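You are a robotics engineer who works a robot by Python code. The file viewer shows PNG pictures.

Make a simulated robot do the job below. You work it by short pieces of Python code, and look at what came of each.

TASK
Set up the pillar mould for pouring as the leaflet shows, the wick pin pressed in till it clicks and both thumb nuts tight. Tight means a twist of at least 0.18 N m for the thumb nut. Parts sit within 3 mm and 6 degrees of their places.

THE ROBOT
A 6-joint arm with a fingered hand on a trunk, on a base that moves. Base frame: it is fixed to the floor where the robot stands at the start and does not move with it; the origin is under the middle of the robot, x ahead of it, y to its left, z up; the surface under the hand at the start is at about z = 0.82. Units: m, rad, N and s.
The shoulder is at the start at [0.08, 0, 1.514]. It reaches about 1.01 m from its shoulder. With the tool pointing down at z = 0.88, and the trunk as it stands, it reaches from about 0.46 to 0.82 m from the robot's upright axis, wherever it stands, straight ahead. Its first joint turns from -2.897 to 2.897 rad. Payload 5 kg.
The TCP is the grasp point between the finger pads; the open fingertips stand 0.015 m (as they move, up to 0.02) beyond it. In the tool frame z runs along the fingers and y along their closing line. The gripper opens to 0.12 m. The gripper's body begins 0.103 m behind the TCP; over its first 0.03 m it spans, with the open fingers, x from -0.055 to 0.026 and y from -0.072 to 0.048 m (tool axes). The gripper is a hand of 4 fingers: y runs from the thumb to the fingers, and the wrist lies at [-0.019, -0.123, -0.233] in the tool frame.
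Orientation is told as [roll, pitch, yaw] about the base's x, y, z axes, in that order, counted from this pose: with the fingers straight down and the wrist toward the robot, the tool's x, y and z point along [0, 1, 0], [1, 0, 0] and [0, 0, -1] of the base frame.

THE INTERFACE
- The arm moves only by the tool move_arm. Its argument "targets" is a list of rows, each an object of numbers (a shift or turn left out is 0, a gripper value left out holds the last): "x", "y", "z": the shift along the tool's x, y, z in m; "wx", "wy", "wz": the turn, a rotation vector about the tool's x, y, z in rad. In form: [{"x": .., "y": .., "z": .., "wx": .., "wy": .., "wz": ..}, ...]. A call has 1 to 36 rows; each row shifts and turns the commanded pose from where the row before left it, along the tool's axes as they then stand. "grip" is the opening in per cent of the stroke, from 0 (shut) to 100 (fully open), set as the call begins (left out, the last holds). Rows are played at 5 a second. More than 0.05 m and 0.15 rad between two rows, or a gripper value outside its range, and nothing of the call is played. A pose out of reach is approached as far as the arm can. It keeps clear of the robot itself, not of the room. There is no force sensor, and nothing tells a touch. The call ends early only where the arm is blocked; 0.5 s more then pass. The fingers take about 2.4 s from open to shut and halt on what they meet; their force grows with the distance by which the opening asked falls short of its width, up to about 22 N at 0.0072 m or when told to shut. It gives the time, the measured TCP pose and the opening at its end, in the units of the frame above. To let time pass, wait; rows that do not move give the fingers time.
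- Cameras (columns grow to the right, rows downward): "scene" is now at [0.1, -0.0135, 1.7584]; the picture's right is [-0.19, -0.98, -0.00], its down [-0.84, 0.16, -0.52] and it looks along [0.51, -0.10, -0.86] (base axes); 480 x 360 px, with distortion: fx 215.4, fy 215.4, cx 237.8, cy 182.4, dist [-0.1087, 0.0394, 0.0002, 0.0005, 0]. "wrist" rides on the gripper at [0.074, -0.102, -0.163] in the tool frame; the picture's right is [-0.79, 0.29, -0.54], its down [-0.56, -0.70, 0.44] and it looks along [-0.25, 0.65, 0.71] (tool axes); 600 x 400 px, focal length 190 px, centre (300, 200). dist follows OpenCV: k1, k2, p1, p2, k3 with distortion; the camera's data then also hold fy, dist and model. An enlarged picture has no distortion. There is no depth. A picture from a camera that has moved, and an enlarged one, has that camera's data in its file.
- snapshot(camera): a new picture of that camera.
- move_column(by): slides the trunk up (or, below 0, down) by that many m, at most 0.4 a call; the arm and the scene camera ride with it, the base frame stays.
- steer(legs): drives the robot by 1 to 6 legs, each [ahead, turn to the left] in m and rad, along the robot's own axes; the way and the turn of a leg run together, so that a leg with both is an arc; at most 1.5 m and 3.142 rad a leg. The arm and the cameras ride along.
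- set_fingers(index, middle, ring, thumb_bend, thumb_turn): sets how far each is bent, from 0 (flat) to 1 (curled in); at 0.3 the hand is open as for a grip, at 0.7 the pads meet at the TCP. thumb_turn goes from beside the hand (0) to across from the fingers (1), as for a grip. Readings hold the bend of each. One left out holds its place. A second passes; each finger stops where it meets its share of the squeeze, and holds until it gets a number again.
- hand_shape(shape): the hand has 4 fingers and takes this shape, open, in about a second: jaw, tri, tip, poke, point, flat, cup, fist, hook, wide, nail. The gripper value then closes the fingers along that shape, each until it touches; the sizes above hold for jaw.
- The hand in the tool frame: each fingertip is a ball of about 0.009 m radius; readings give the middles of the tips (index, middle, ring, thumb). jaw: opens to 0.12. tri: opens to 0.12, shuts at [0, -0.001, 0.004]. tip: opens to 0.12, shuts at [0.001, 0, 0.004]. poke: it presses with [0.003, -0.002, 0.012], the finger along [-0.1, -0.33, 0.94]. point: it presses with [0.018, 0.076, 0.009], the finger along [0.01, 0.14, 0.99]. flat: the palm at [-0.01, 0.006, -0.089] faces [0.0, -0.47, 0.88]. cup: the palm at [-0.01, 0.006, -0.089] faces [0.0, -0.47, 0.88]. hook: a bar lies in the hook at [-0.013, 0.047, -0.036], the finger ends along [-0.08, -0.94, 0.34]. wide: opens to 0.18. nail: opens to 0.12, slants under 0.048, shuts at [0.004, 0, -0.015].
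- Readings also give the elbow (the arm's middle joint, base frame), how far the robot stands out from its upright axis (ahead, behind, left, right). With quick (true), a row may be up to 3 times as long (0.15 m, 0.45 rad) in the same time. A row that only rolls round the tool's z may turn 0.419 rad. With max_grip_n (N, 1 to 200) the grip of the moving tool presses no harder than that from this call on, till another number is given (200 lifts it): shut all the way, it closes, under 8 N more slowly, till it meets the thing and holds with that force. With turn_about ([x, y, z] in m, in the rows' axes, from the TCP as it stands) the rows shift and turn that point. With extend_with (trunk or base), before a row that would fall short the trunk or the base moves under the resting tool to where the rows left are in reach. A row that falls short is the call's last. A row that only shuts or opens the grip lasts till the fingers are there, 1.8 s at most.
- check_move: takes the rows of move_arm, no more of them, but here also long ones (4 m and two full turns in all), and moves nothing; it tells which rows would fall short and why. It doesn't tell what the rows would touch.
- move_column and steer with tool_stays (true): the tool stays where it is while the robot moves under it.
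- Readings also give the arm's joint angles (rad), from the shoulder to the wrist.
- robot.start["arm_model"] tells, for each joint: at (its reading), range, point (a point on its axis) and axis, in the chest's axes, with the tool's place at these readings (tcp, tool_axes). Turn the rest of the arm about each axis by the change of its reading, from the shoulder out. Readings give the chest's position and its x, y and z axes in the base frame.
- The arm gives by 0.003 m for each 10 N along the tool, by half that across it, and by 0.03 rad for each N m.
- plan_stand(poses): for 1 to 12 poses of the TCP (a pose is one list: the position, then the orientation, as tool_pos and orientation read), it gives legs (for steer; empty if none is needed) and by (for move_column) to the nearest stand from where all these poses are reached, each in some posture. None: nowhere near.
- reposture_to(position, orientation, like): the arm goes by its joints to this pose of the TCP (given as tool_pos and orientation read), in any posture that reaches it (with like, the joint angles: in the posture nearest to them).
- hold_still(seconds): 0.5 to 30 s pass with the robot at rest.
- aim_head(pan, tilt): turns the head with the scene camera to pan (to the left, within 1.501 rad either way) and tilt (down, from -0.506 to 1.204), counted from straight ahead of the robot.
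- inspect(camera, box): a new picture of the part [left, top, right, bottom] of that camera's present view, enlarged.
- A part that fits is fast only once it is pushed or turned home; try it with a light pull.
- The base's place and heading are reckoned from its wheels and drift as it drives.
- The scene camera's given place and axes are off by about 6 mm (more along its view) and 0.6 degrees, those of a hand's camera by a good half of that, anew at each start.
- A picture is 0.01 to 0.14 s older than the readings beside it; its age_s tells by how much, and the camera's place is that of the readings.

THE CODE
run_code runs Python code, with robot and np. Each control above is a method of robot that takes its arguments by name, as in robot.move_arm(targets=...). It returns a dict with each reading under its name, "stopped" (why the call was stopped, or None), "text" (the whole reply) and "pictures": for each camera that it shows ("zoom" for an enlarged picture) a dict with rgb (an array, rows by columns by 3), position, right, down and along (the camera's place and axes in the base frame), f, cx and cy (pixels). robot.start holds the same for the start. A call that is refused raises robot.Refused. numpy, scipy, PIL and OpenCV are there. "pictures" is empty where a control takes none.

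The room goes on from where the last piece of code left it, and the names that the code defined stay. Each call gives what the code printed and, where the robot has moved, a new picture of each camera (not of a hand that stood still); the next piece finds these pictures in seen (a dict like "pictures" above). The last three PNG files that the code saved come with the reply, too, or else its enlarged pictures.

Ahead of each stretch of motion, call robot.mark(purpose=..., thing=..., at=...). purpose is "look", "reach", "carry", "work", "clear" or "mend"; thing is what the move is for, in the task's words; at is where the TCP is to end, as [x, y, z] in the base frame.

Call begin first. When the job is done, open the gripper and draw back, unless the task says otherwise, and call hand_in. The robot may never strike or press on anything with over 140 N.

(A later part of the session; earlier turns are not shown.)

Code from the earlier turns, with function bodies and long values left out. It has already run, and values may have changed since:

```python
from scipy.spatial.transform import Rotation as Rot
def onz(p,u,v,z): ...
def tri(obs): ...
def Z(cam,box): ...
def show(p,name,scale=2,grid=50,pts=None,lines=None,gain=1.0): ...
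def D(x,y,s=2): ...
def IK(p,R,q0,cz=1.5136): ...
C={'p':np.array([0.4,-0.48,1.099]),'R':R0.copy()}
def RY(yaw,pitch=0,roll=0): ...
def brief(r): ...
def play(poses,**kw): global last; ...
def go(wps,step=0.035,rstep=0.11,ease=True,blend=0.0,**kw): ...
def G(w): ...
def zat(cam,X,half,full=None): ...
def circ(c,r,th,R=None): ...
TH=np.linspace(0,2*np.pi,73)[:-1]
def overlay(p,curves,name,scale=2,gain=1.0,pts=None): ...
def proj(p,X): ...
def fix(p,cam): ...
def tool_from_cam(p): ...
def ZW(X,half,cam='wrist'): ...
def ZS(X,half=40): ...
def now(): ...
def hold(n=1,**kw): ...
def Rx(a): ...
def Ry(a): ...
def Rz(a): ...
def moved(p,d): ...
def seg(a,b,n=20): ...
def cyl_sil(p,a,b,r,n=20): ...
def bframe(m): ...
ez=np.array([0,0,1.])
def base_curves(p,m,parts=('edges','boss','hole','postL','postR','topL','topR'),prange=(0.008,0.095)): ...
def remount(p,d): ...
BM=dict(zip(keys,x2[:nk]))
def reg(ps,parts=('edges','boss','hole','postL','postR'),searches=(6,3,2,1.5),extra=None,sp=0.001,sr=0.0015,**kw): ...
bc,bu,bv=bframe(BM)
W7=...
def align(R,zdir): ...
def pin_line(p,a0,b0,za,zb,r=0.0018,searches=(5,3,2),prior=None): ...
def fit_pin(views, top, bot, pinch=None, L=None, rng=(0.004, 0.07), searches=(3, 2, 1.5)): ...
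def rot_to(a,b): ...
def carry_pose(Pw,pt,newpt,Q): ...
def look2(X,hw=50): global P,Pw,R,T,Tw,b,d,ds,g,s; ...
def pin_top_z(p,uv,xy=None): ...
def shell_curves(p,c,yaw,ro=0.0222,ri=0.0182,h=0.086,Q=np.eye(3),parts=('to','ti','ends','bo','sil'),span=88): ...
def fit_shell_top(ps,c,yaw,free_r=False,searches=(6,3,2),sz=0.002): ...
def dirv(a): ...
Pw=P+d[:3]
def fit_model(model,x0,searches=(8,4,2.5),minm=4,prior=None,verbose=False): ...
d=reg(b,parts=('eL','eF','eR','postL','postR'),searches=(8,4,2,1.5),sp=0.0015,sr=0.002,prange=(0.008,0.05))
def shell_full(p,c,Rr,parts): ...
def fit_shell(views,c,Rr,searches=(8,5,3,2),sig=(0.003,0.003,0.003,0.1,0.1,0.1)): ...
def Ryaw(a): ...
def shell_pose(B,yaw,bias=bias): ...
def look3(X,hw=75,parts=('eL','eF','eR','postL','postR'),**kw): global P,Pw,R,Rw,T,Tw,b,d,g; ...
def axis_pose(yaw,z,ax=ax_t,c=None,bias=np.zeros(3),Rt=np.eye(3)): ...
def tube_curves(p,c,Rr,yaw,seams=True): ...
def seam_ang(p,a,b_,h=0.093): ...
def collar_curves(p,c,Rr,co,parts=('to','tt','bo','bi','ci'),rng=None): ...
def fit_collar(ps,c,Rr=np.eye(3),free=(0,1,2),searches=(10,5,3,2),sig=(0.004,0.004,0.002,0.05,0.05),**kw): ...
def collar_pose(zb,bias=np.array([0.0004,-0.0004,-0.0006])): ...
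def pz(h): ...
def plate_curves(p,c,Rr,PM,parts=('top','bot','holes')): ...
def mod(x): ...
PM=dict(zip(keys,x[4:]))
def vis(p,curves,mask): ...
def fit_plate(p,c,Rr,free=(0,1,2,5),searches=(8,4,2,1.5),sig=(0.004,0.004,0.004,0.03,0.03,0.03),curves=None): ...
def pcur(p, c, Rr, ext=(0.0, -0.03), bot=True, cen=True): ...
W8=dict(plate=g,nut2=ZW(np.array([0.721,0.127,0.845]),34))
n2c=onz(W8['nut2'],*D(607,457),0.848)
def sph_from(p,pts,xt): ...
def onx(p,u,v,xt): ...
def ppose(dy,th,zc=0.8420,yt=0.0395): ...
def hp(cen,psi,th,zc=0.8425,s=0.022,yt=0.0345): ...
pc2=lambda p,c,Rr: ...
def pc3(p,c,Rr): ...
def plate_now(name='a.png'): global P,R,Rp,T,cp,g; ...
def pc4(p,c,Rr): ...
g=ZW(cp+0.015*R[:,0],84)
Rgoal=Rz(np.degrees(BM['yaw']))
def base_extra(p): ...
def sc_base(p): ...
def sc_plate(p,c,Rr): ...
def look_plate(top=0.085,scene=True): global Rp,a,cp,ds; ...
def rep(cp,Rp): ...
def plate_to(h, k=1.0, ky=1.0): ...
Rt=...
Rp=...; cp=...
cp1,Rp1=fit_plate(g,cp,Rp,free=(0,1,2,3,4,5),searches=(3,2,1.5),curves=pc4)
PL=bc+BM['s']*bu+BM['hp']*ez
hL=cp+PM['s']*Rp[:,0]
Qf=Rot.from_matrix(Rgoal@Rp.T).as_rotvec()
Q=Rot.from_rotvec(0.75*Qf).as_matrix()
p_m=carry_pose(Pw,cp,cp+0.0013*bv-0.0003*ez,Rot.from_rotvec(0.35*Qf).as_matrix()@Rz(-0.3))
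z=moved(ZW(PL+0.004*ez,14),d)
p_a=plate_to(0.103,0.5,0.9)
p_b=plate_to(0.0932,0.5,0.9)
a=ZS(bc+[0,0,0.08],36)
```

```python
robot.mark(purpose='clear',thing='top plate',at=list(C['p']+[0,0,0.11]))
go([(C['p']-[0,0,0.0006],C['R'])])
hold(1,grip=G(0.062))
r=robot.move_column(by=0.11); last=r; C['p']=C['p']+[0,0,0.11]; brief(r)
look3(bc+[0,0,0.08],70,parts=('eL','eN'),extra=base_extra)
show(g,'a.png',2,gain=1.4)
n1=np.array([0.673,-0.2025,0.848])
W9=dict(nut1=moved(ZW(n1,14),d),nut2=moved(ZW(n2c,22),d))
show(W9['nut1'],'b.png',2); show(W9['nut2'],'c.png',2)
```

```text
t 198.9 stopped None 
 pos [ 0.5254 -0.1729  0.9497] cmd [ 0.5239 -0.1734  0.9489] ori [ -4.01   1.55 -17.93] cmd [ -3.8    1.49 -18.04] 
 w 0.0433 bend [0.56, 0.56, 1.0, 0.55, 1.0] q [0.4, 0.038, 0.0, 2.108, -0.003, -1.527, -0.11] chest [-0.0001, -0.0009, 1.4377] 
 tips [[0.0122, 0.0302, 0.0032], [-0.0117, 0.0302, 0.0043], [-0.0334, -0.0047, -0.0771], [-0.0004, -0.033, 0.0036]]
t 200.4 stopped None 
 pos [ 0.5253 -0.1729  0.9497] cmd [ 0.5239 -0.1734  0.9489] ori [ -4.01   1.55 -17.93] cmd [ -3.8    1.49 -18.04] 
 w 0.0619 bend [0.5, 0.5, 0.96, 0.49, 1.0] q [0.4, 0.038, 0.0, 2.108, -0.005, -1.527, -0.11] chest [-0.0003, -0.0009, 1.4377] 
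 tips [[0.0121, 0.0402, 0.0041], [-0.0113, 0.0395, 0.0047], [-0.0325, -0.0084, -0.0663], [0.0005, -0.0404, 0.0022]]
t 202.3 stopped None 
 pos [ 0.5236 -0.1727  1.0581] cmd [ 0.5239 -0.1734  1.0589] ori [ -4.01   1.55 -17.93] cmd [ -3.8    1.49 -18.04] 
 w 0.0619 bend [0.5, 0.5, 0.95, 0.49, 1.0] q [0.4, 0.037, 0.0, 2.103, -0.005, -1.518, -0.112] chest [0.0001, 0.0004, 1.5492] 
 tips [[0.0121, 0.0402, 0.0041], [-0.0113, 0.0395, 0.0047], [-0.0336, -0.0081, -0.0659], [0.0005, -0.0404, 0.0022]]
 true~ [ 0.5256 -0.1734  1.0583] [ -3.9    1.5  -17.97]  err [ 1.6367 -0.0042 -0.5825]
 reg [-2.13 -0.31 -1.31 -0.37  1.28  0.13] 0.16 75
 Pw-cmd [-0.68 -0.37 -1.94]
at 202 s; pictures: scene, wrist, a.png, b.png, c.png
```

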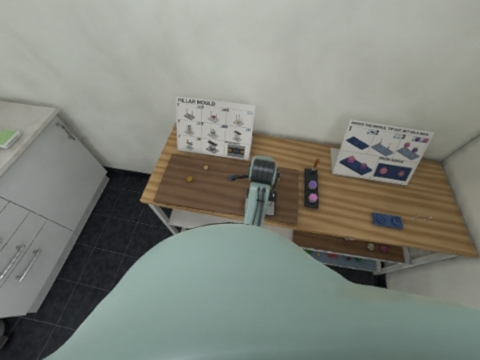

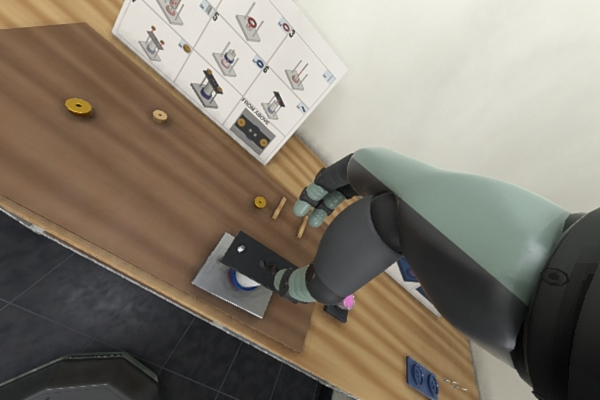

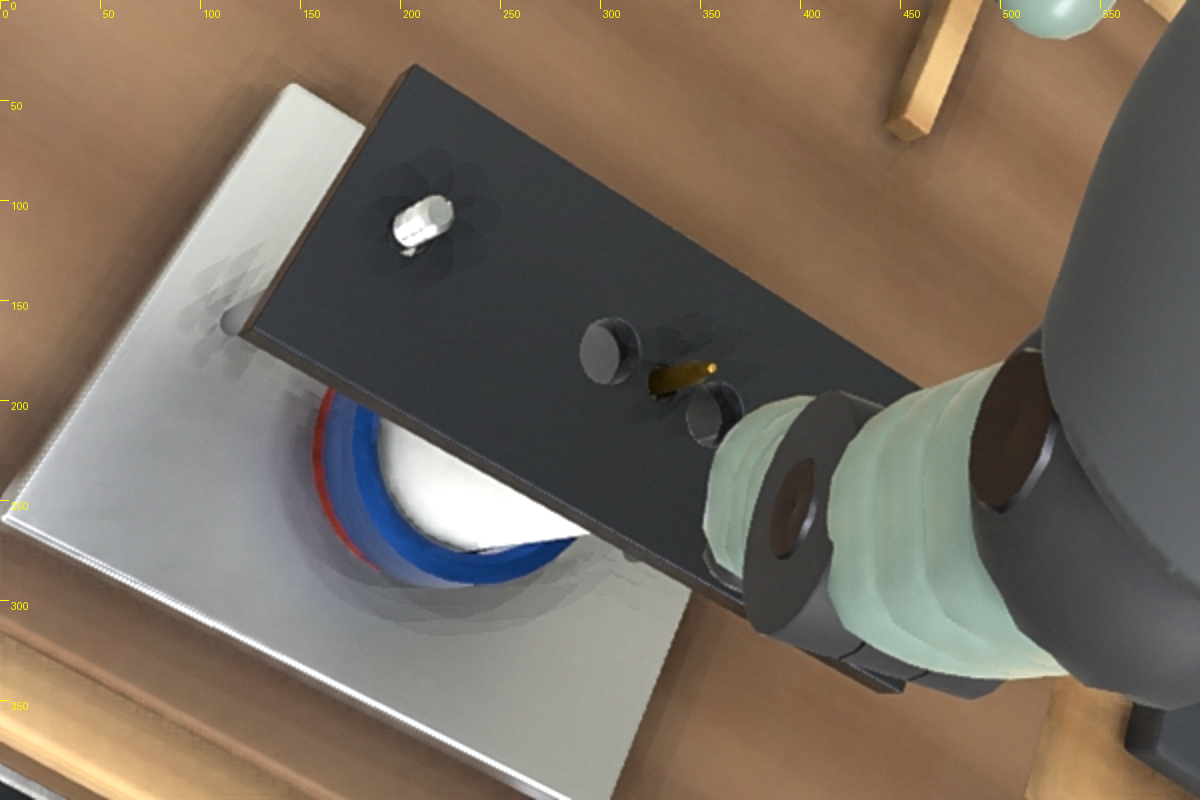

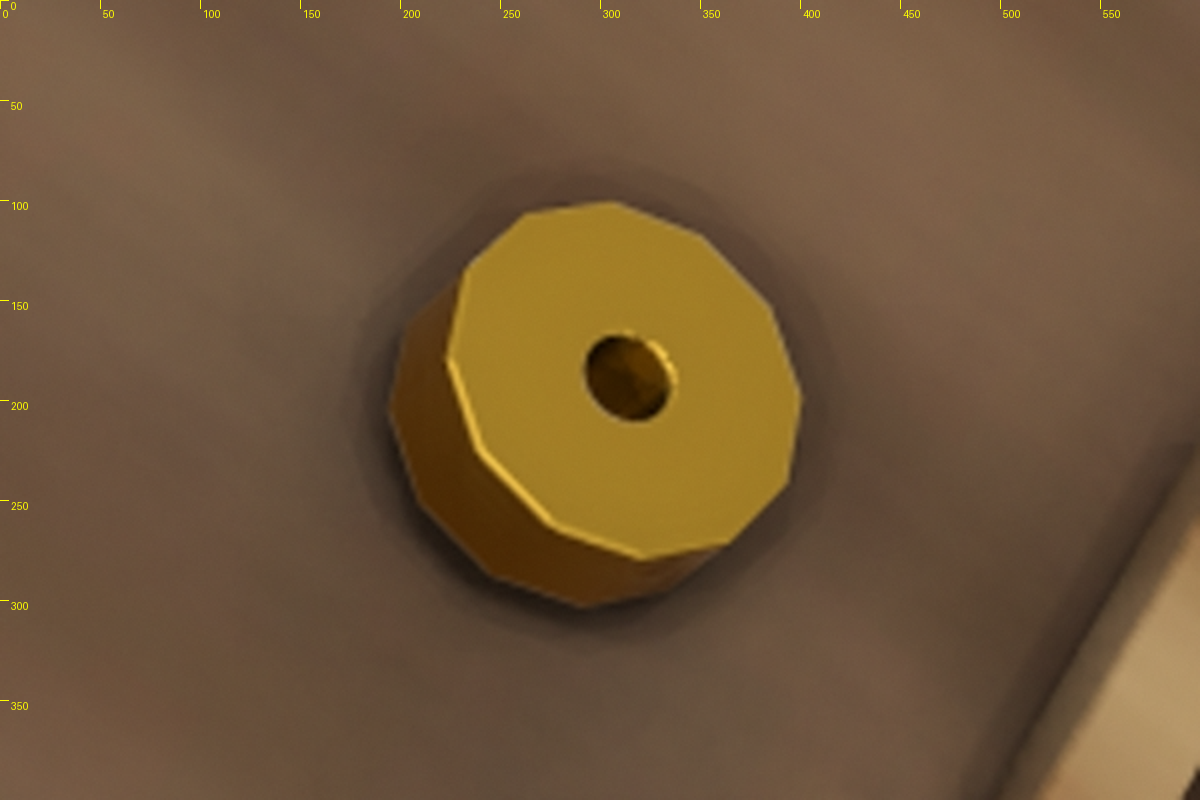

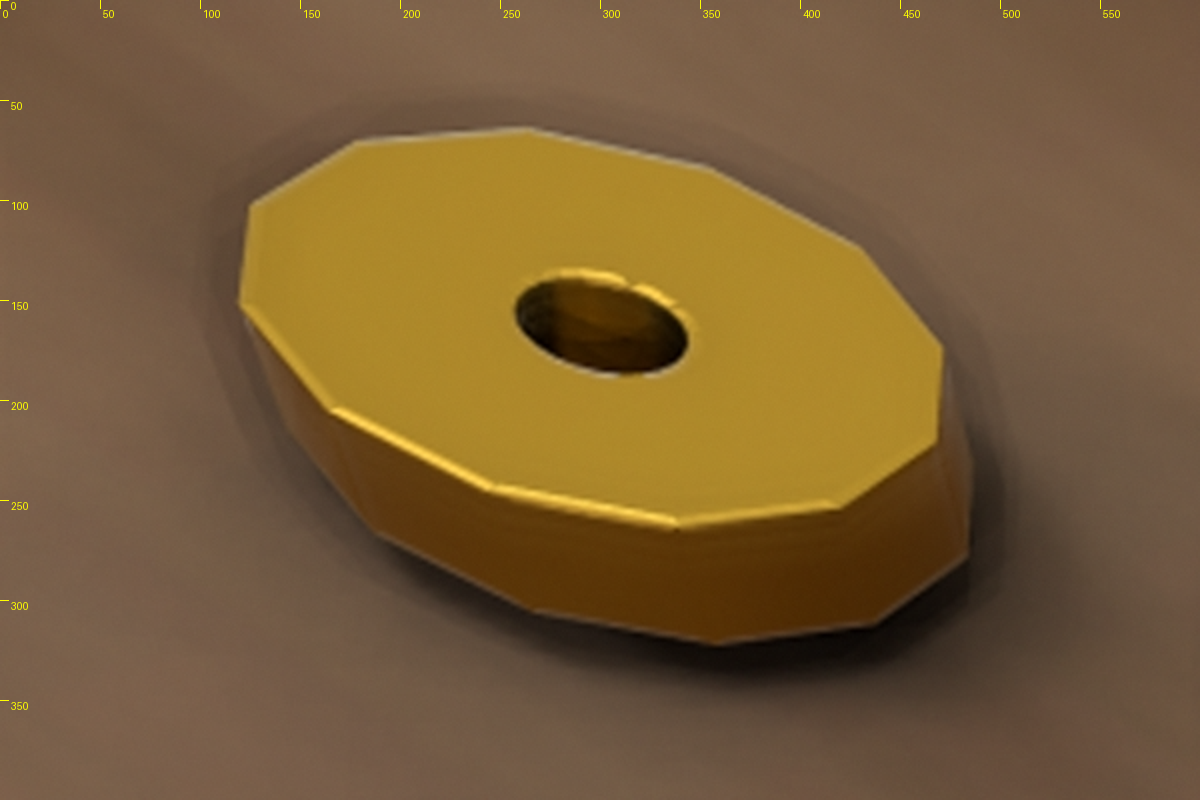

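```python
NM=dict(R=0.0136,h=0.014,rh=0.0033)
def nut_curves(p,c,ang,Rr=np.eye(3),M=None,sect=None,bot=True,hole=True,botsect=None):
    # c: centre of top face; ang: direction of a corner (rad) in Rr; sect: (a0,a1) degrees rel. to camera azimuth
    M=M or NM; l=Rr.T@(np.array(p['position'])-c); az=np.arctan2(l[1],l[0]); out=[]
    for k in range(12):
        a0=ang+k*np.pi/6; am=a0+np.pi/12; rel=np.degrees((am-az+np.pi)%(2*np.pi)-np.pi)
        A=c+Rr@np.array([M['R']*np.cos(a0),M['R']*np.sin(a0),0]); B=c+Rr@np.array([M['R']*np.cos(a0+np.pi/6),M['R']*np.sin(a0+np.pi/6),0])
        ok=sect is None or any(s0<=rel<=s1 for s0,s1 in sect)
        if ok: out.append(seg(A,B,8)[1:-1])
        okb=ok if botsect is None else any(s0<=rel<=s1 for s0,s1 in botsect)
        if bot and okb and abs(rel)<62: out.append(seg(A,B,8)[1:-1]-M['h']*Rr[:,2])
    if hole: out.append(circ(c,M['rh'],TH[::3],Rr))
    return out
res={}
for nm,cen,cor in (('nut1',(628,378),(802,398)),('nut2',(602,327),(945,350))):
    p=W9[nm]; c_=onz(p,*D(*cen),0.847); k_=onz(p,*D(*cor),0.847)-c_; a0=np.arctan2(k_[1],k_[0])
    # keep the sector choice fixed during the fit
    def mod(x): return [(p,X,None,0) for X in nut_curves(p,np.array([x[0],x[1],0.833+x[4]]),x[2],M=dict(R=x[3],h=x[4],rh=x[5]))]
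    x0=np.array([c_[0],c_[1],a0,np.linalg.norm(k_),0.014,0.0033])
    try:
        x,e,n=fit_model(mod,x0,(10,5,3,2),minm=2); print(nm,x,np.degrees(x[2])%30,e,n); res[nm]=x
        overlay(p,[m[1] for m in mod(x)],nm+'.png')
    except Exception as ex: print(nm,ex)
for nm,sg in (('L',1),('R',-1)):
    pt=bc+sg*BM['s']*bu
    ok=[]
    for direction in (1,-1):
        q_=np.array(last['joint angles'])
        for ps in range(-18,-18+direction*200,direction*4):
            q_,e=IK(np.r_[pt[:2],0.972],RY(ps),q_,1.549)
            if e>1e-4: break
        ok.append((ps,q_.round(2)))
    print(nm,ok)
```

```text
nut1 [ 0.6743 -0.2033 -1.3009  0.0141  0.0128  0.0033] 15.464165169470846 0.24075957860981795 120
nut2 [ 0.7207  0.1276 -0.9103  0.014   0.0136  0.0033] 7.845666473382096 0.2731706946552933 120
L [(94, array([ 0.51,  0.44,  0.  ,  1.26,  0.59, -2.01, -1.98])), (-122, array([ 0.07,  0.3 ,  0.  ,  1.47, -0.63, -2.01,  1.85]))]
R [(86, array([ 0.71,  0.49,  0.  ,  1.17,  0.57, -2.01, -2.05])), (-134, array([ 0.29,  0.33,  0.  ,  1.43, -0.63, -2.01,  1.85]))]
at 202 s; pictures: nut1.png, nut2.png
```

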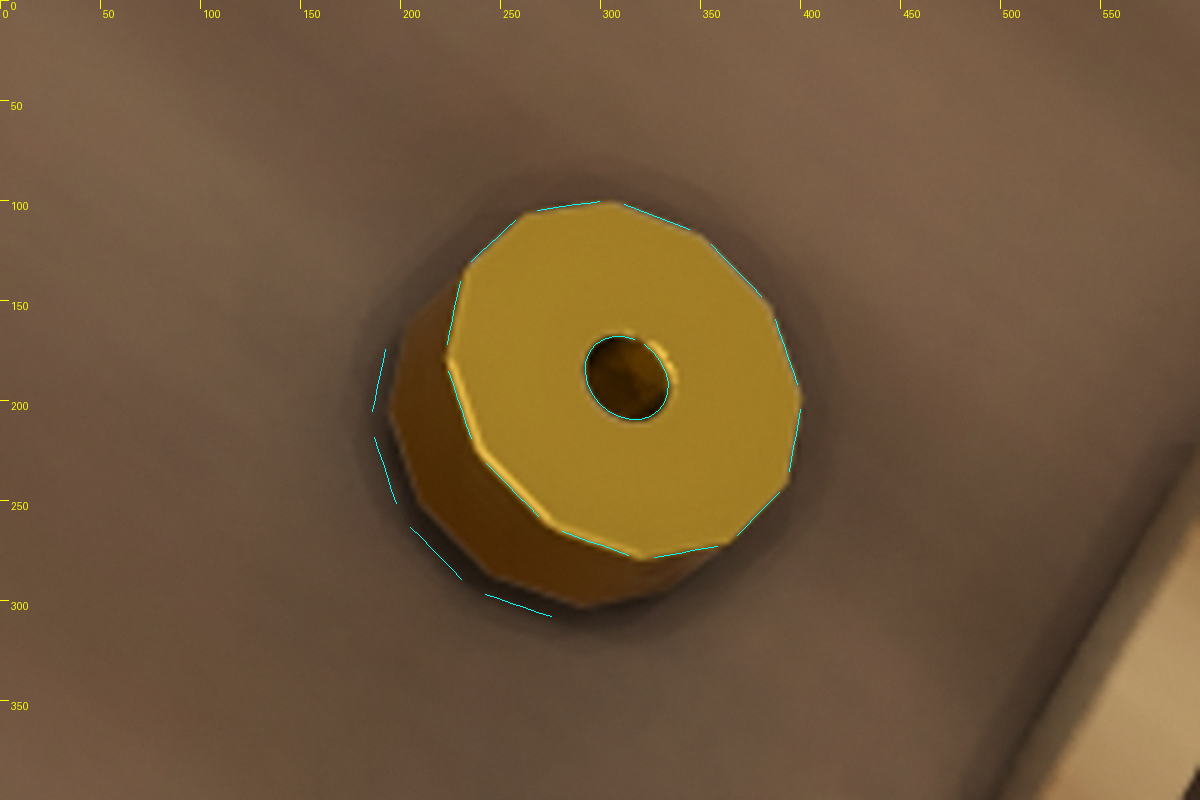

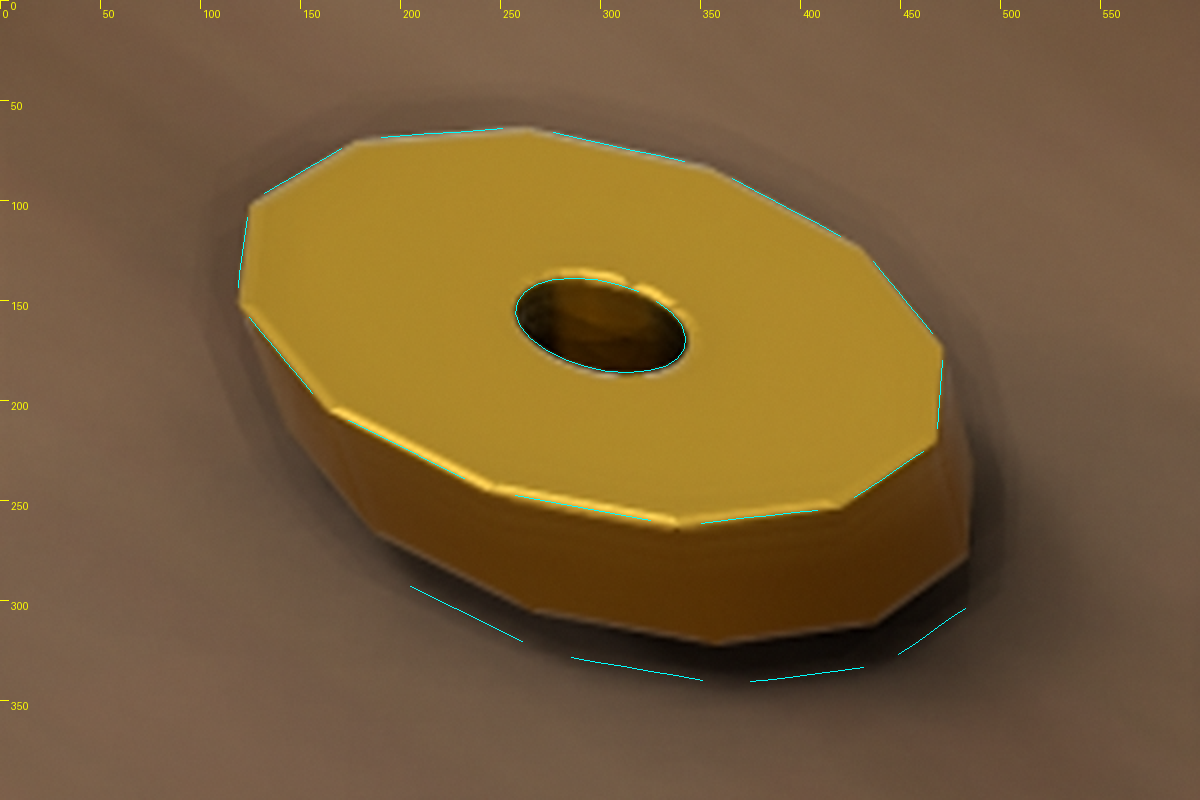

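```python
show(W7['nut2'],'a.png',2)
print(tri([(W8['nut2'],*D(607,457)),(W9['nut2'],*D(602,325))]))
ps=[W7['nut2'],W8['nut2'],W9['nut2']]
for p in ps: print(p['position'])
def mod(x): return [(p,X,None,0) for p in ps[1:] for X in nut_curves(p,x[:3],x[3],M=dict(R=x[4],h=0.01,rh=0.0033),bot=False)]
x,e,n=fit_model(mod,np.array([0.7208,0.1275,0.846,-0.9103,0.014]),(20,10,5,3),minm=2); print(x,e,n)
show(Z('wrist',[130,10,220,70]),'b.png',2)
show(fix(zat('scene',n2c,10),'scene'),'c.png',2)
```

```text
(array([0.721 , 0.1274, 0.8466]), [0.0003, 0.0003])
[0.6694 0.0928 1.1377]
[0.6975 0.1414 1.0613]
[ 0.4585 -0.0624  1.2147]
[ 0.7212  0.1272  0.8466 -0.9116  0.014 ] 0.48762614645397917 182
at 202 s; pictures: a.png, b.png, c.png
```

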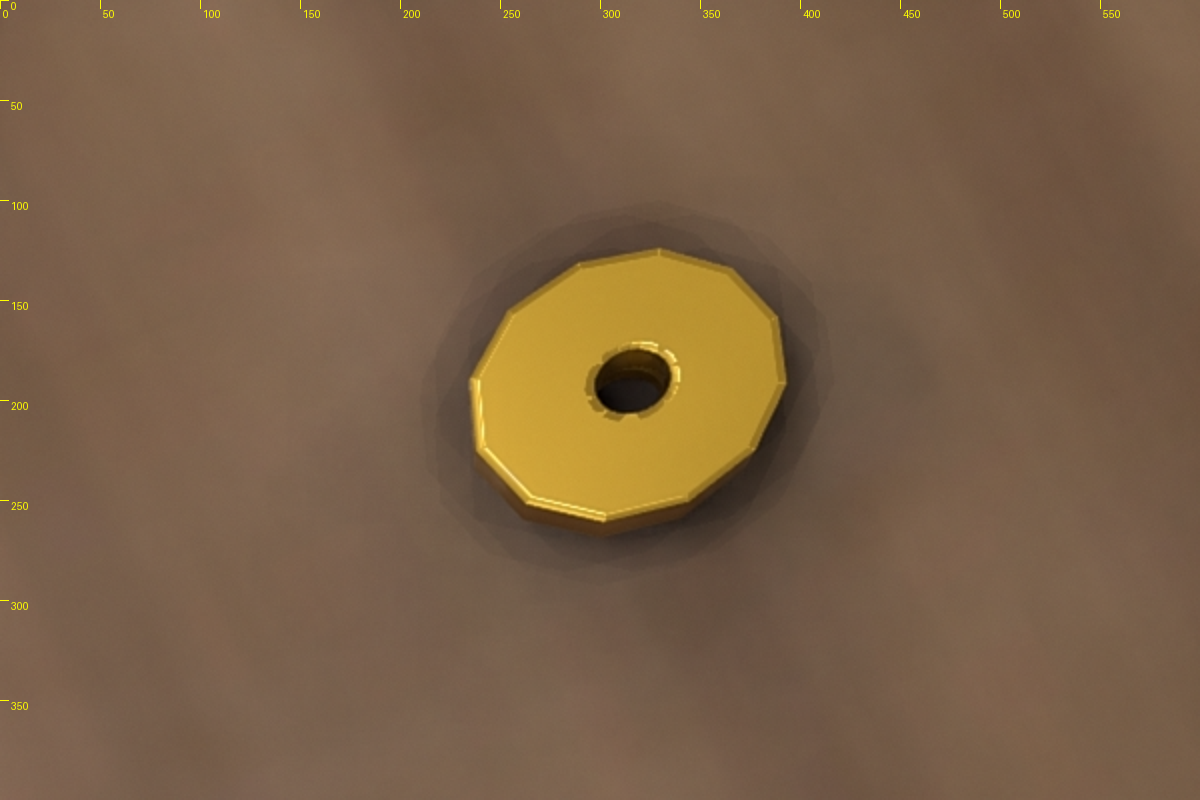

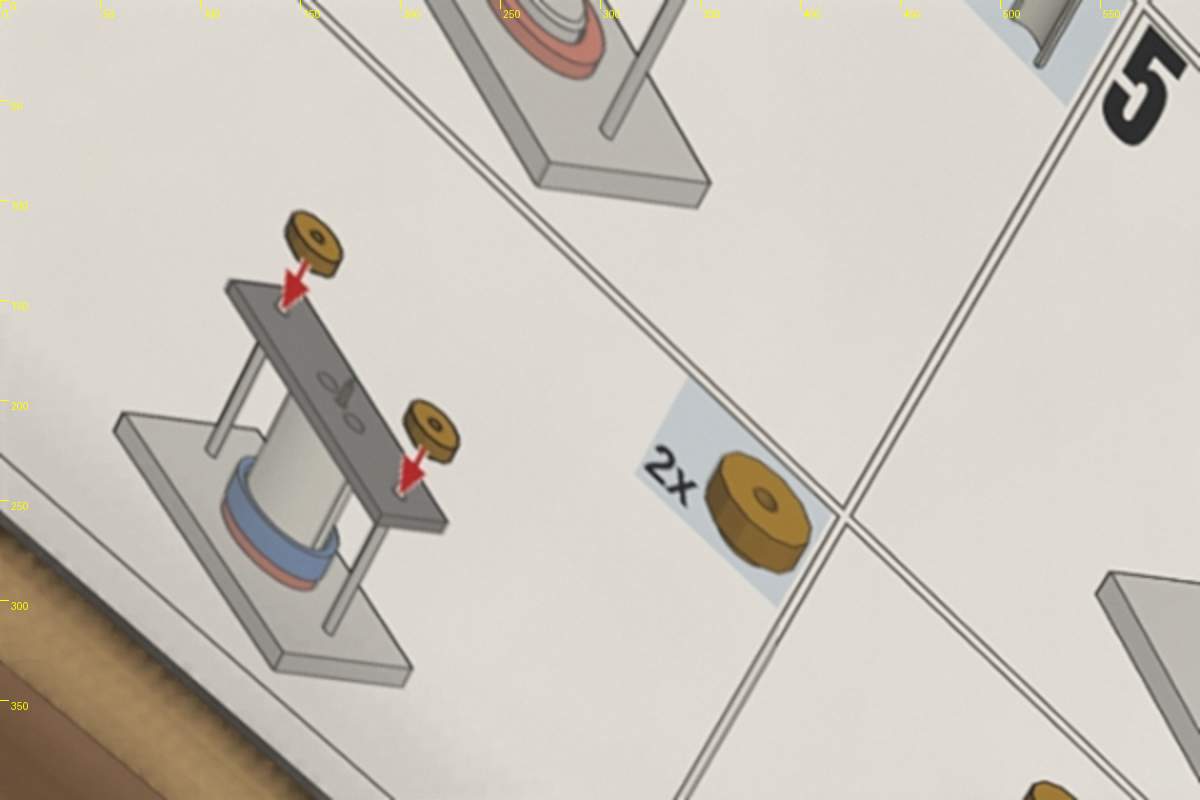

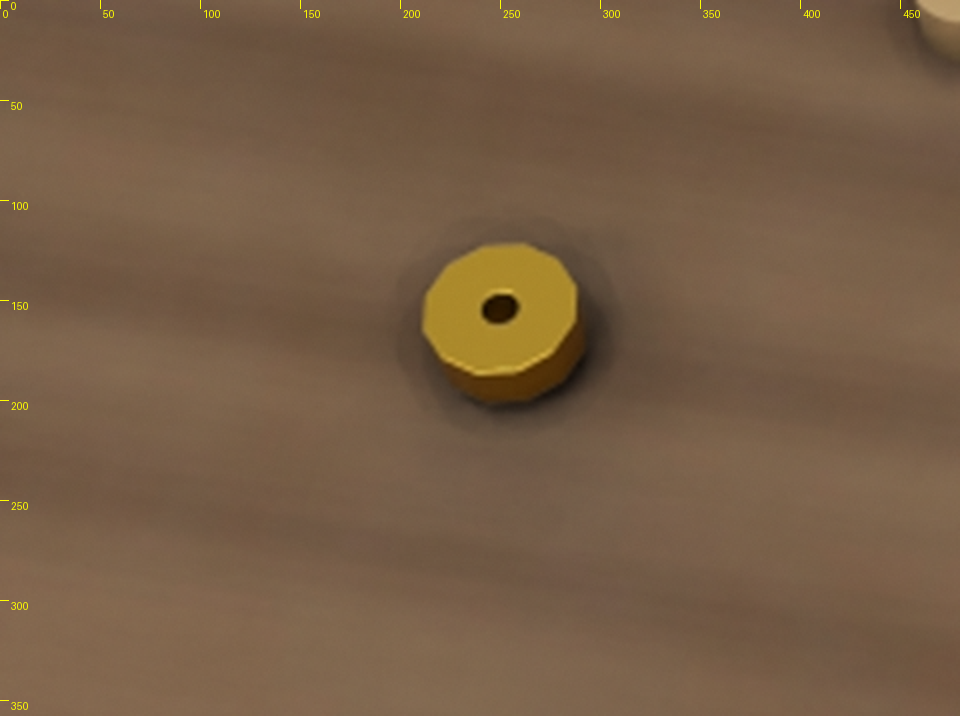

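```python
NM=dict(R=0.0140,h=0.0103,rh=0.0033)
p=W9['nut1']; n1=onz(p,*D(628,378),0.8466); print(n1)
a1ang=res['nut1'][2]
yw=30.5
robot.mark(purpose='reach',thing='thumb nut',at=[n1[0],n1[1],0.847])
go([(np.array([0.645,-0.198,1.01]),RY(15)),(np.r_[n1[:2],0.94],RY(yw)),(np.r_[n1[:2],0.872],RY(yw))],step=0.035,blend=0.04,grip=G(0.038),max_grip_n=12)
P,R=now(); T=P+np.array(last['fingertips'])@R.T
g=ZW(n1,40); show(g,'a.png',2)
```

```text
[ 0.6738 -0.203   0.8466]
t 205.1 stopped None 
 pos [ 0.6736 -0.2019  0.8717] cmd [ 0.6738 -0.203   0.872 ] ori [ 0.06 -0.17 30.48] cmd [ 0.   0.  30.5] 
 w 0.0368 bend [0.58, 0.57, 0.95, 0.59, 1.0] q [0.515, 0.569, 0.0, 0.749, 0.646, -1.056, -1.299] chest [0.0003, 0.0002, 1.5491] 
 tips [[0.0116, 0.0279, 0.0041], [-0.0106, 0.029, 0.005], [-0.0331, -0.0085, -0.0651], [-0.0003, -0.0284, 0.0039]]
 true~ [ 0.6741 -0.2027  0.8712] [ 0.1  -0.23 30.44]  err [ 0.338   0.3493 -0.8067]
at 205 s; pictures: scene, wrist, a.png
```

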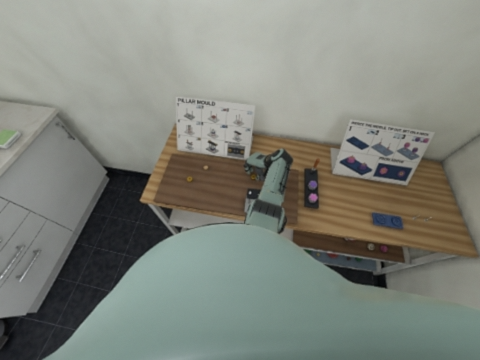

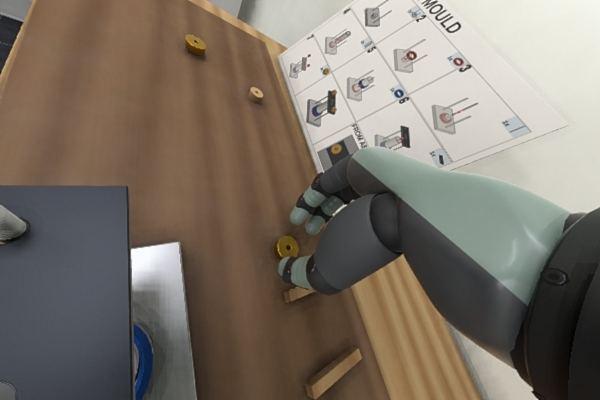

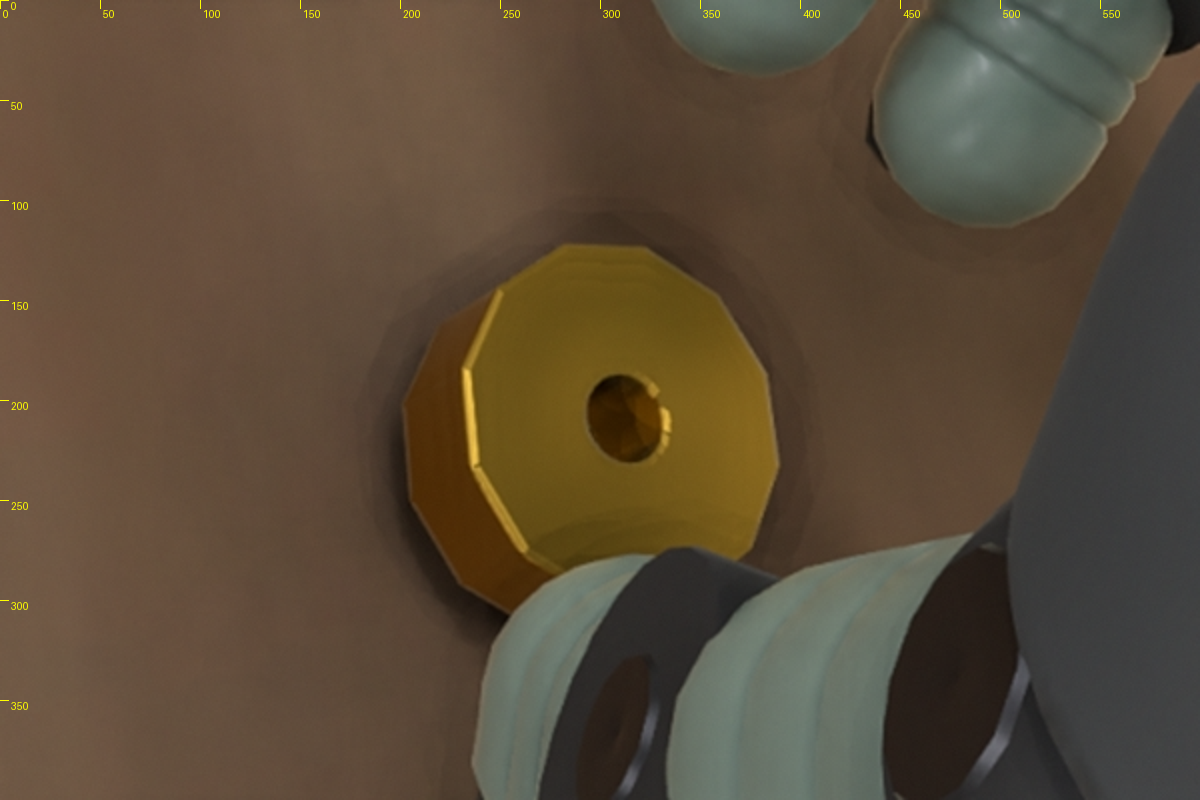

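```python
def fit_nut(p,c,ang,Rr=np.eye(3),free=(0,1,5),searches=(14,7,3,2),sig=(0.003,0.003,0.003,0.05,0.05,0.2),**kw):
    # the set of edges is chosen once, at the first guess
    L=[(X-c)@Rr@Rz(np.degrees(ang)) for X in nut_curves(p,c,ang,Rr,**kw)]
    def pose(y):
        x=np.zeros(6); x[list(free)]=y; return c+x[:3],ang+x[5],Rot.from_rotvec([x[3],x[4],0]).as_matrix()@Rr
    def cv(y):
        c_,a_,R_=pose(y); M=R_@Rz(np.degrees(a_)); return [c_+l@M.T for l in L]
    y,e,n=fit_model(lambda y:[(p,X,None,0) for X in cv(y)],np.zeros(len(free)),searches,minm=2,prior=(np.zeros(len(free)),np.array(sig)[list(free)]))
    c2,a2,R2=pose(y); fit_nut.cv=cv(y); print(' nut',c2,'ang',(np.degrees(a2)%30).round(2),'n',R2[:,2],round(e,2),n,(fit_model.sd*1000).round(2)); return c2,a2,R2
cn,an,Rn=fit_nut(g,onz(g,*D(626,418),0.8466),a1ang,free=(0,1,5),sect=[(-180,15),(120,180)])
overlay(g,fit_nut.cv,'a.png'); print((cn-P)@R*1000)
fit_nut(g,cn,an,free=(0,1,2,5),sect=[(-180,15),(120,180)])
```

```text
nut [ 0.6742 -0.2026  0.8466] ang 15.38 n [0. 0. 1.] 0.2 96 [0.02 0.02 7.4 ]
[-0.0045 -0.0249 24.5928]
 nut [ 0.6741 -0.2026  0.8466] ang 15.4 n [0. 0. 1.] 0.19 96 [0.13 0.02 0.18 7.37]
at 205 s; pictures: a.png
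```

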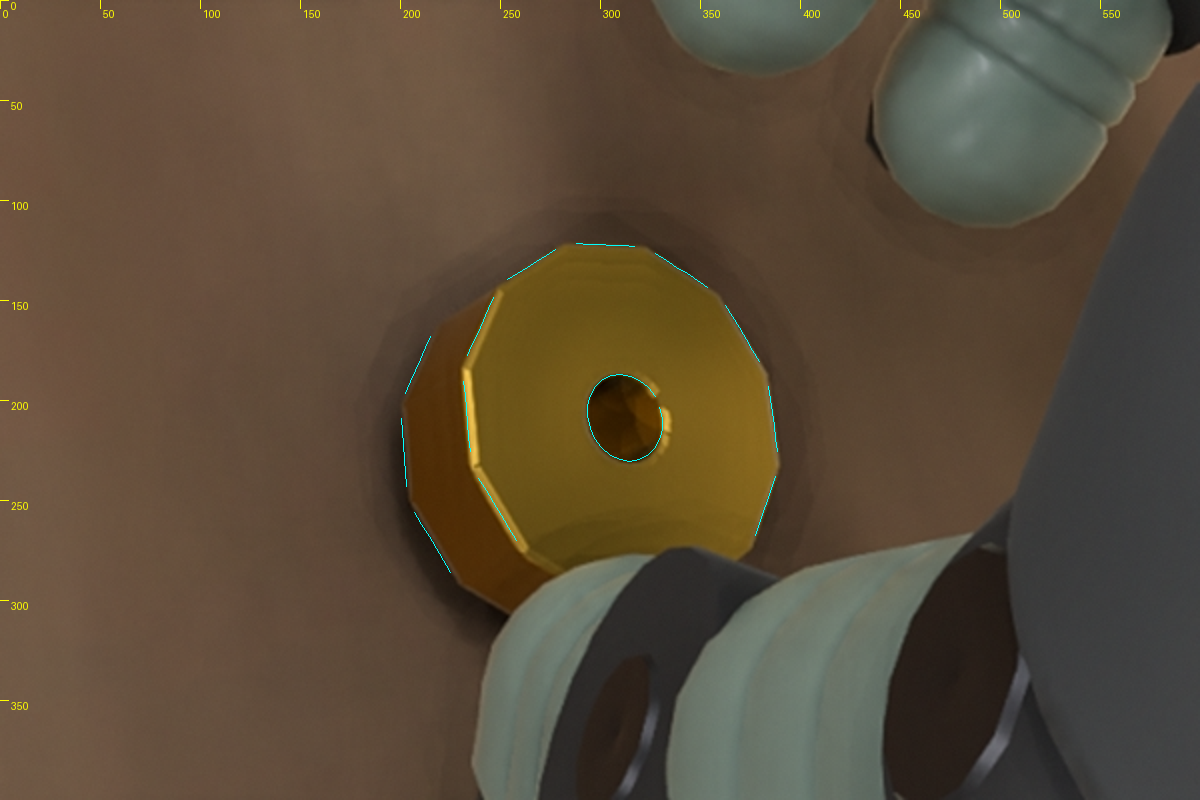

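```python
tg=C['p']-0.0008*dirv(yw); tg[2]=0.8472
go([(tg,RY(yw,-0.3))],step=0.012)
hold(1,grip=G(0.010),max_grip_n=12)
robot.mark(purpose='carry',thing='thumb nut',at=list(np.r_[(bc-BM['s']*bu)[:2],0.972]))
go([(C['p']+[0,0,0.02],C['R'])],step=0.008)
P,R=now(); T=P+np.array(last['fingertips'])@R.T
g=ZW(P,45); show(g,'a.png',2)
```

```text
t 206.1 stopped None 
 pos [ 0.674  -0.2032  0.8487] cmd [ 0.6731 -0.2034  0.8472] ori [ 0.06 -0.06 30.48] cmd [ 0.  -0.3 30.5] 
 w 0.0368 bend [0.58, 0.57, 0.95, 0.59, 1.0] q [0.517, 0.628, 0.0, 0.562, 0.693, -0.956, -1.393] chest [0.0001, 0.0002, 1.5492] 
 tips [[0.0116, 0.0279, 0.0041], [-0.0106, 0.029, 0.005], [-0.0331, -0.0085, -0.0651], [0.0008, -0.0287, 0.0043]]
t 207.6 stopped None 
 pos [ 0.6732 -0.2026  0.8475] cmd [ 0.6731 -0.2034  0.8472] ori [-0.11 -0.06 30.48] cmd [ 0.  -0.3 30.5] 
 w 0.0188 bend [0.64, 0.64, 0.99, 0.64, 1.0] q [0.517, 0.627, 0.0, 0.565, 0.691, -0.956, -1.391] chest [-0.0002, 0.0005, 1.5491] 
 tips [[0.0119, 0.0176, 0.0041], [-0.0116, 0.0182, 0.0042], [-0.0336, -0.0083, -0.0728], [0.0004, -0.0194, 0.0042]]
t 208.8 stopped None 
 pos [ 0.6726 -0.2037  0.8655] cmd [ 0.6731 -0.2034  0.8672] ori [ 0.   -0.17 30.48] cmd [ 0.  -0.3 30.5] 
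 w 0.0189 bend [0.64, 0.64, 1.0, 0.64, 1.0] q [0.517, 0.572, 0.0, 0.724, 0.651, -1.04, -1.314] chest [0.0002, 0.0002, 1.5491] 
 tips [[0.0116, 0.0188, 0.0056], [-0.0116, 0.0182, 0.0042], [-0.0332, -0.0054, -0.0765], [-0.0002, -0.0194, 0.0033]]
 true~ [ 0.6722 -0.2034  0.8667] [ 0.03 -0.21 30.41]  err [-0.9283 -0.0244 -0.542 ]
at 209 s; pictures: scene, wrist, a.png
```

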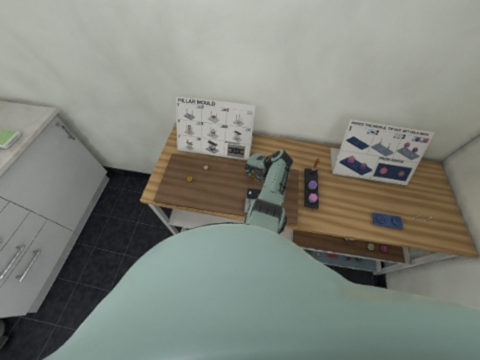

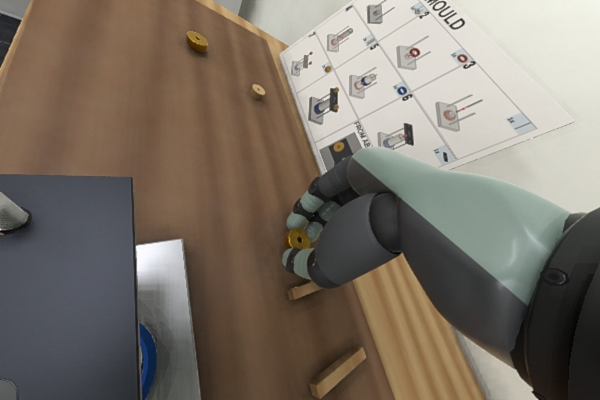

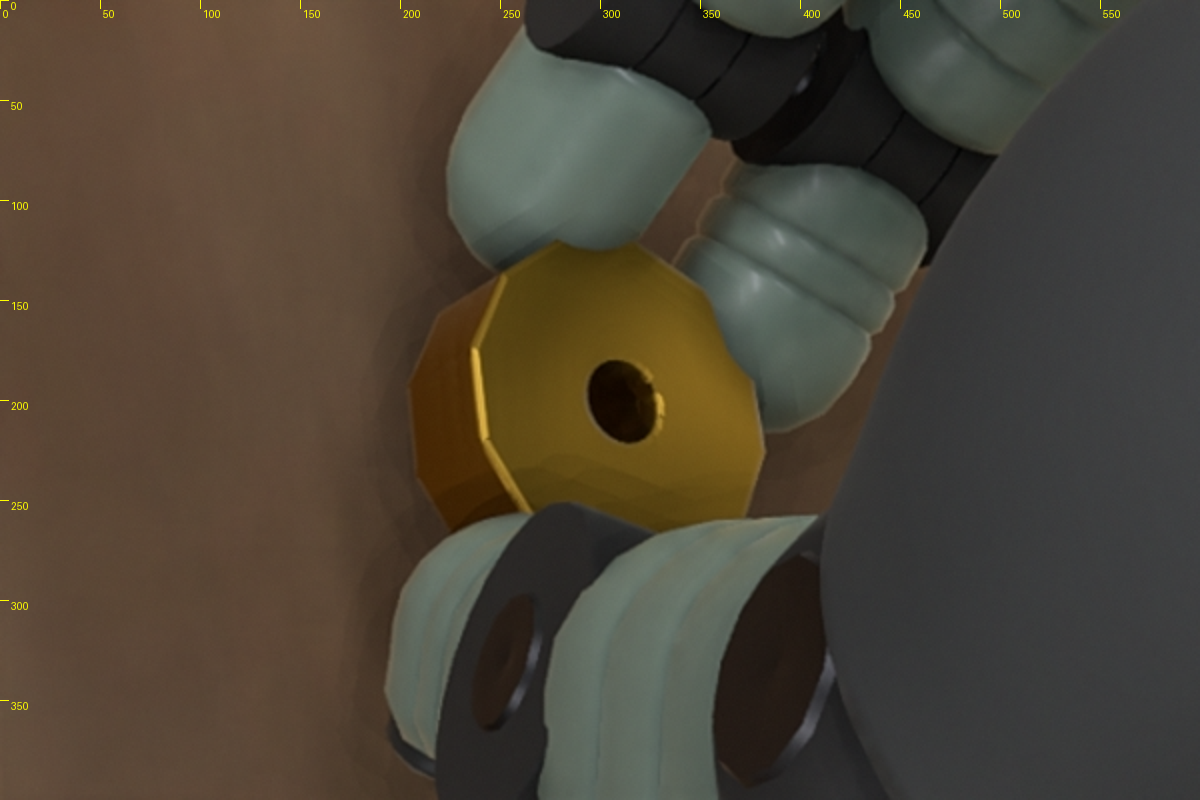

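```python
SECT=dict(sect=[(-62,12),(140,180),(-180,-172),(-145,-110)],botsect=[(-62,12)])
cn,an,Rn=fit_nut(g,onz(g,*D(622,401),P[2]-0.0003),an,free=(0,1,2,3,4,5),sig=(0.003,0.003,0.0015,0.03,0.03,0.1),searches=(10,5,3,2),**SECT)
overlay(g,fit_nut.cv,'a.png',gain=1.5); print((cn-P)@R*1000, Rn[:,2]@R)
print(((T-cn)@Rn*1000).round(1))
```

```text
nut [ 0.6758 -0.202   0.8629] ang 15.5 n [-0.0314  0.0077  0.9995] 0.44 83 [ 0.24  0.03  0.31  6.01  4.91 11.7 ]
[-0.5815  3.8617  3.7631] [ 0.0229 -0.0195 -0.9994]
[[  6.7  18.1  -1.8]
 [ 17.9  -2.2  -1. ]
 [ 10.8 -33.6  79.7]
 [-20.2 -11.5   0.9]]
at 209 s; pictures: a.png
```

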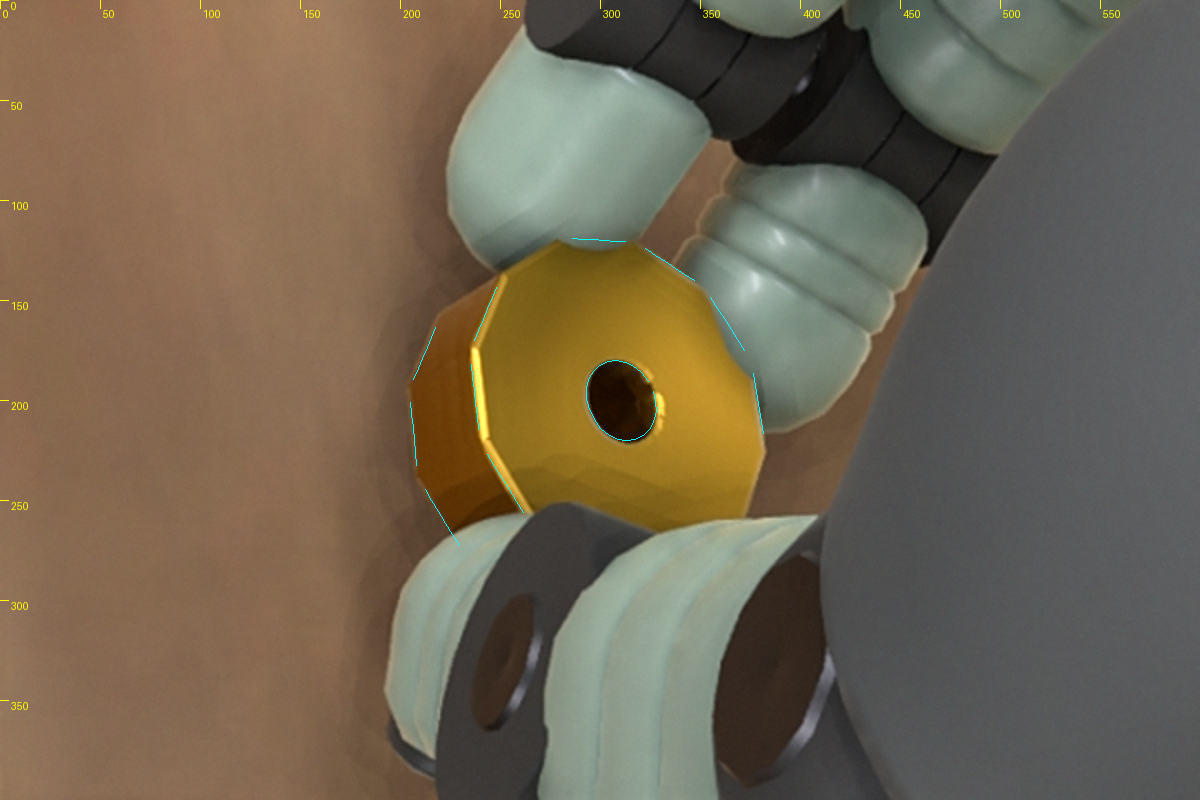

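```python
l=g['position']-cn; az=np.arctan2(l[1],l[0])
for k in range(12):
    am=an+k*np.pi/6+np.pi/12; rel=np.degrees((am-az+np.pi)%(2*np.pi)-np.pi)
    print(round(rel),(proj(g,np.array([cn+0.0135*dirv(np.degrees(am))]))[0]*2).round(0),end='; ')
print()
SECT=dict(sect=[(-50,40),(128,175),(-140,-110)],botsect=[(-50,10)])
c0=onz(g,*D(622,401),P[2]-0.0005)
for fr in ((0,1,2,5),(0,1,2,3,4,5)):
    cn,an,Rn=fit_nut(g,c0,an,free=fr,sig=(0.003,0.003,0.003,0.03,0.03,0.1),searches=(6,4,3,2),**SECT)
    print((cn-P)@R*1000, Rn[:,2]@R)
overlay(g,fit_nut.cv,'a.png',gain=1.5)
```

```text
126 [750. 484.]; 156 [754. 404.]; -174 [724. 325.]; -144 [668. 266.]; -114 [598. 241.]; -84 [532. 257.]; -54 [487. 312.]; -24 [478. 395.]; 6 [508. 482.]; 36 [570. 546.]; 66 [645. 569.]; 96 [711. 545.]; 
 nut [ 0.6761 -0.2021  0.8625] ang 14.55 n [0. 0. 1.] 0.52 60 [ 0.25  0.04  0.34 17.31]
[-0.8628  4.0918  4.1419] [ 0.0004  0.0036 -0.9999]
 nut [ 0.6762 -0.2021  0.8624] ang 15.23 n [-0.0393  0.0055  0.9992] 0.3 60 [ 0.21  0.04  0.29  8.24  4.85 11.84]
[-0.8956  4.1275  4.3219] [ 0.0251 -0.0274 -0.9992]
at 209 s; pictures: a.png
```

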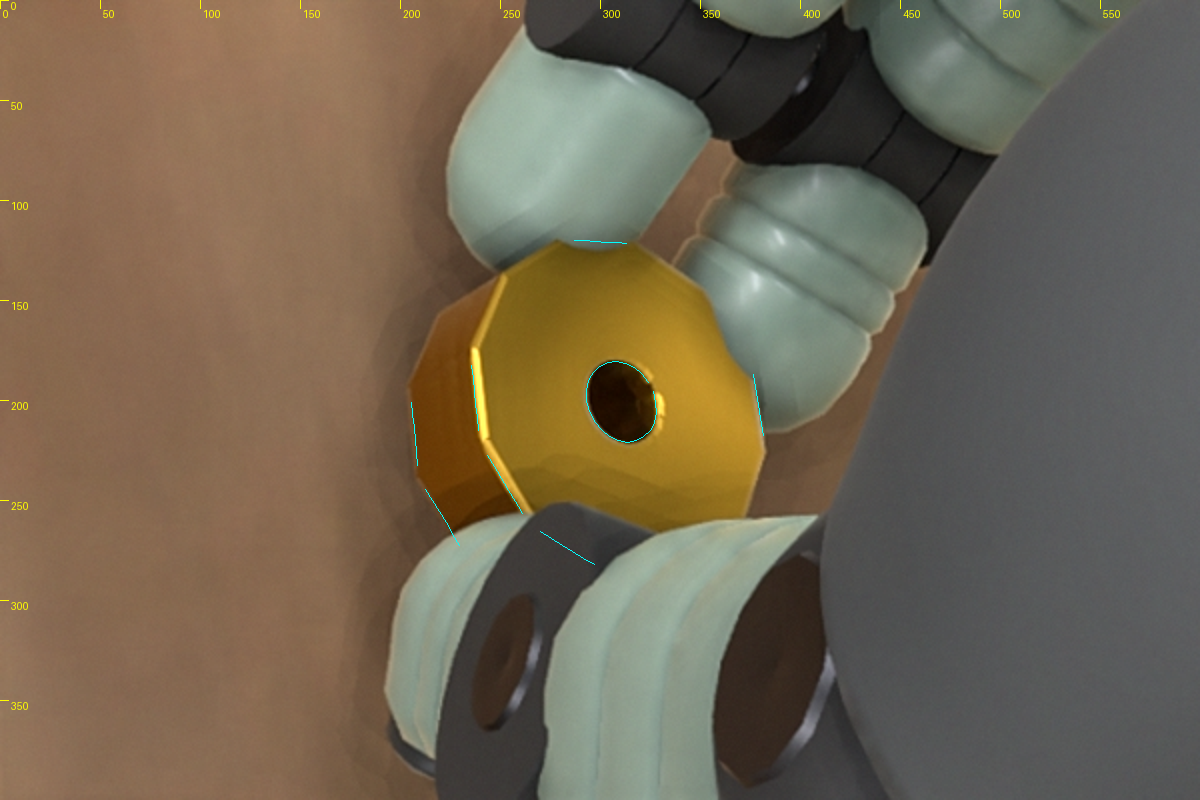

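```python
SECT=dict(sect=[(-69,21),(-159,-129),(141,171)],botsect=[(-69,-9)])
cn,an,Rn=fit_nut(g,c0,an,free=(0,1,2,5),sig=(0.003,0.003,0.003,0.03,0.03,0.1),searches=(6,4,3,2),**SECT)
print((cn-P)@R*1000)
ln=np.array([0.0005,0.0020,0.0012])
PR=bc-BM['s']*bu+BM['hp']*ez; PL=bc+BM['s']*bu+BM['hp']*ez
Rh=RY(yw,-0.2); Ph=PR+[0,0,0.014+0.006]-Rh@ln
go([(np.r_[C['p'][:2]+[-0.005,0],0.95],Rh),(np.array([0.60,-0.225,1.005]),Rh),(Ph+[0,0,0.02],Rh),(Ph,Rh)],step=0.032,blend=0.025)
P,R=now()
b=ZW(bc+[0,0,0.07],130); show(b,'a.png',2,gain=1.3)
a=ZS(PR,25); show(a,'c.png',2,gain=1.3)
```

```text
nut [ 0.6732 -0.2018  0.8662] ang 15.19 n [0. 0. 1.] 0.29 66 [ 0.21  0.02  0.27 12.72]
[0.8749 1.7481 0.4529]
t 211.6 stopped None 
 pos [ 0.4972 -0.2477  0.981 ] cmd [ 0.4974 -0.2477  0.9824] ori [ 0.   -0.17 30.48] cmd [ 0.  -0.2 30.5] 
 w 0.0189 bend [0.64, 0.64, 1.0, 0.64, 1.0] q [0.796, 0.204, 0.0, 1.641, 0.628, -1.648, -1.215] chest [0.0002, 0.0001, 1.5491] 
 tips [[0.0116, 0.0188, 0.0056], [-0.0116, 0.0182, 0.0042], [-0.0332, -0.0054, -0.0765], [-0.0002, -0.0194, 0.0033]]
 true~ [ 0.4975 -0.2487  0.9818] [ 0.08 -0.23 30.47]  err [ 0.139  -0.9237 -0.5917]
at 212 s; pictures: scene, wrist, a.png, c.png
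```

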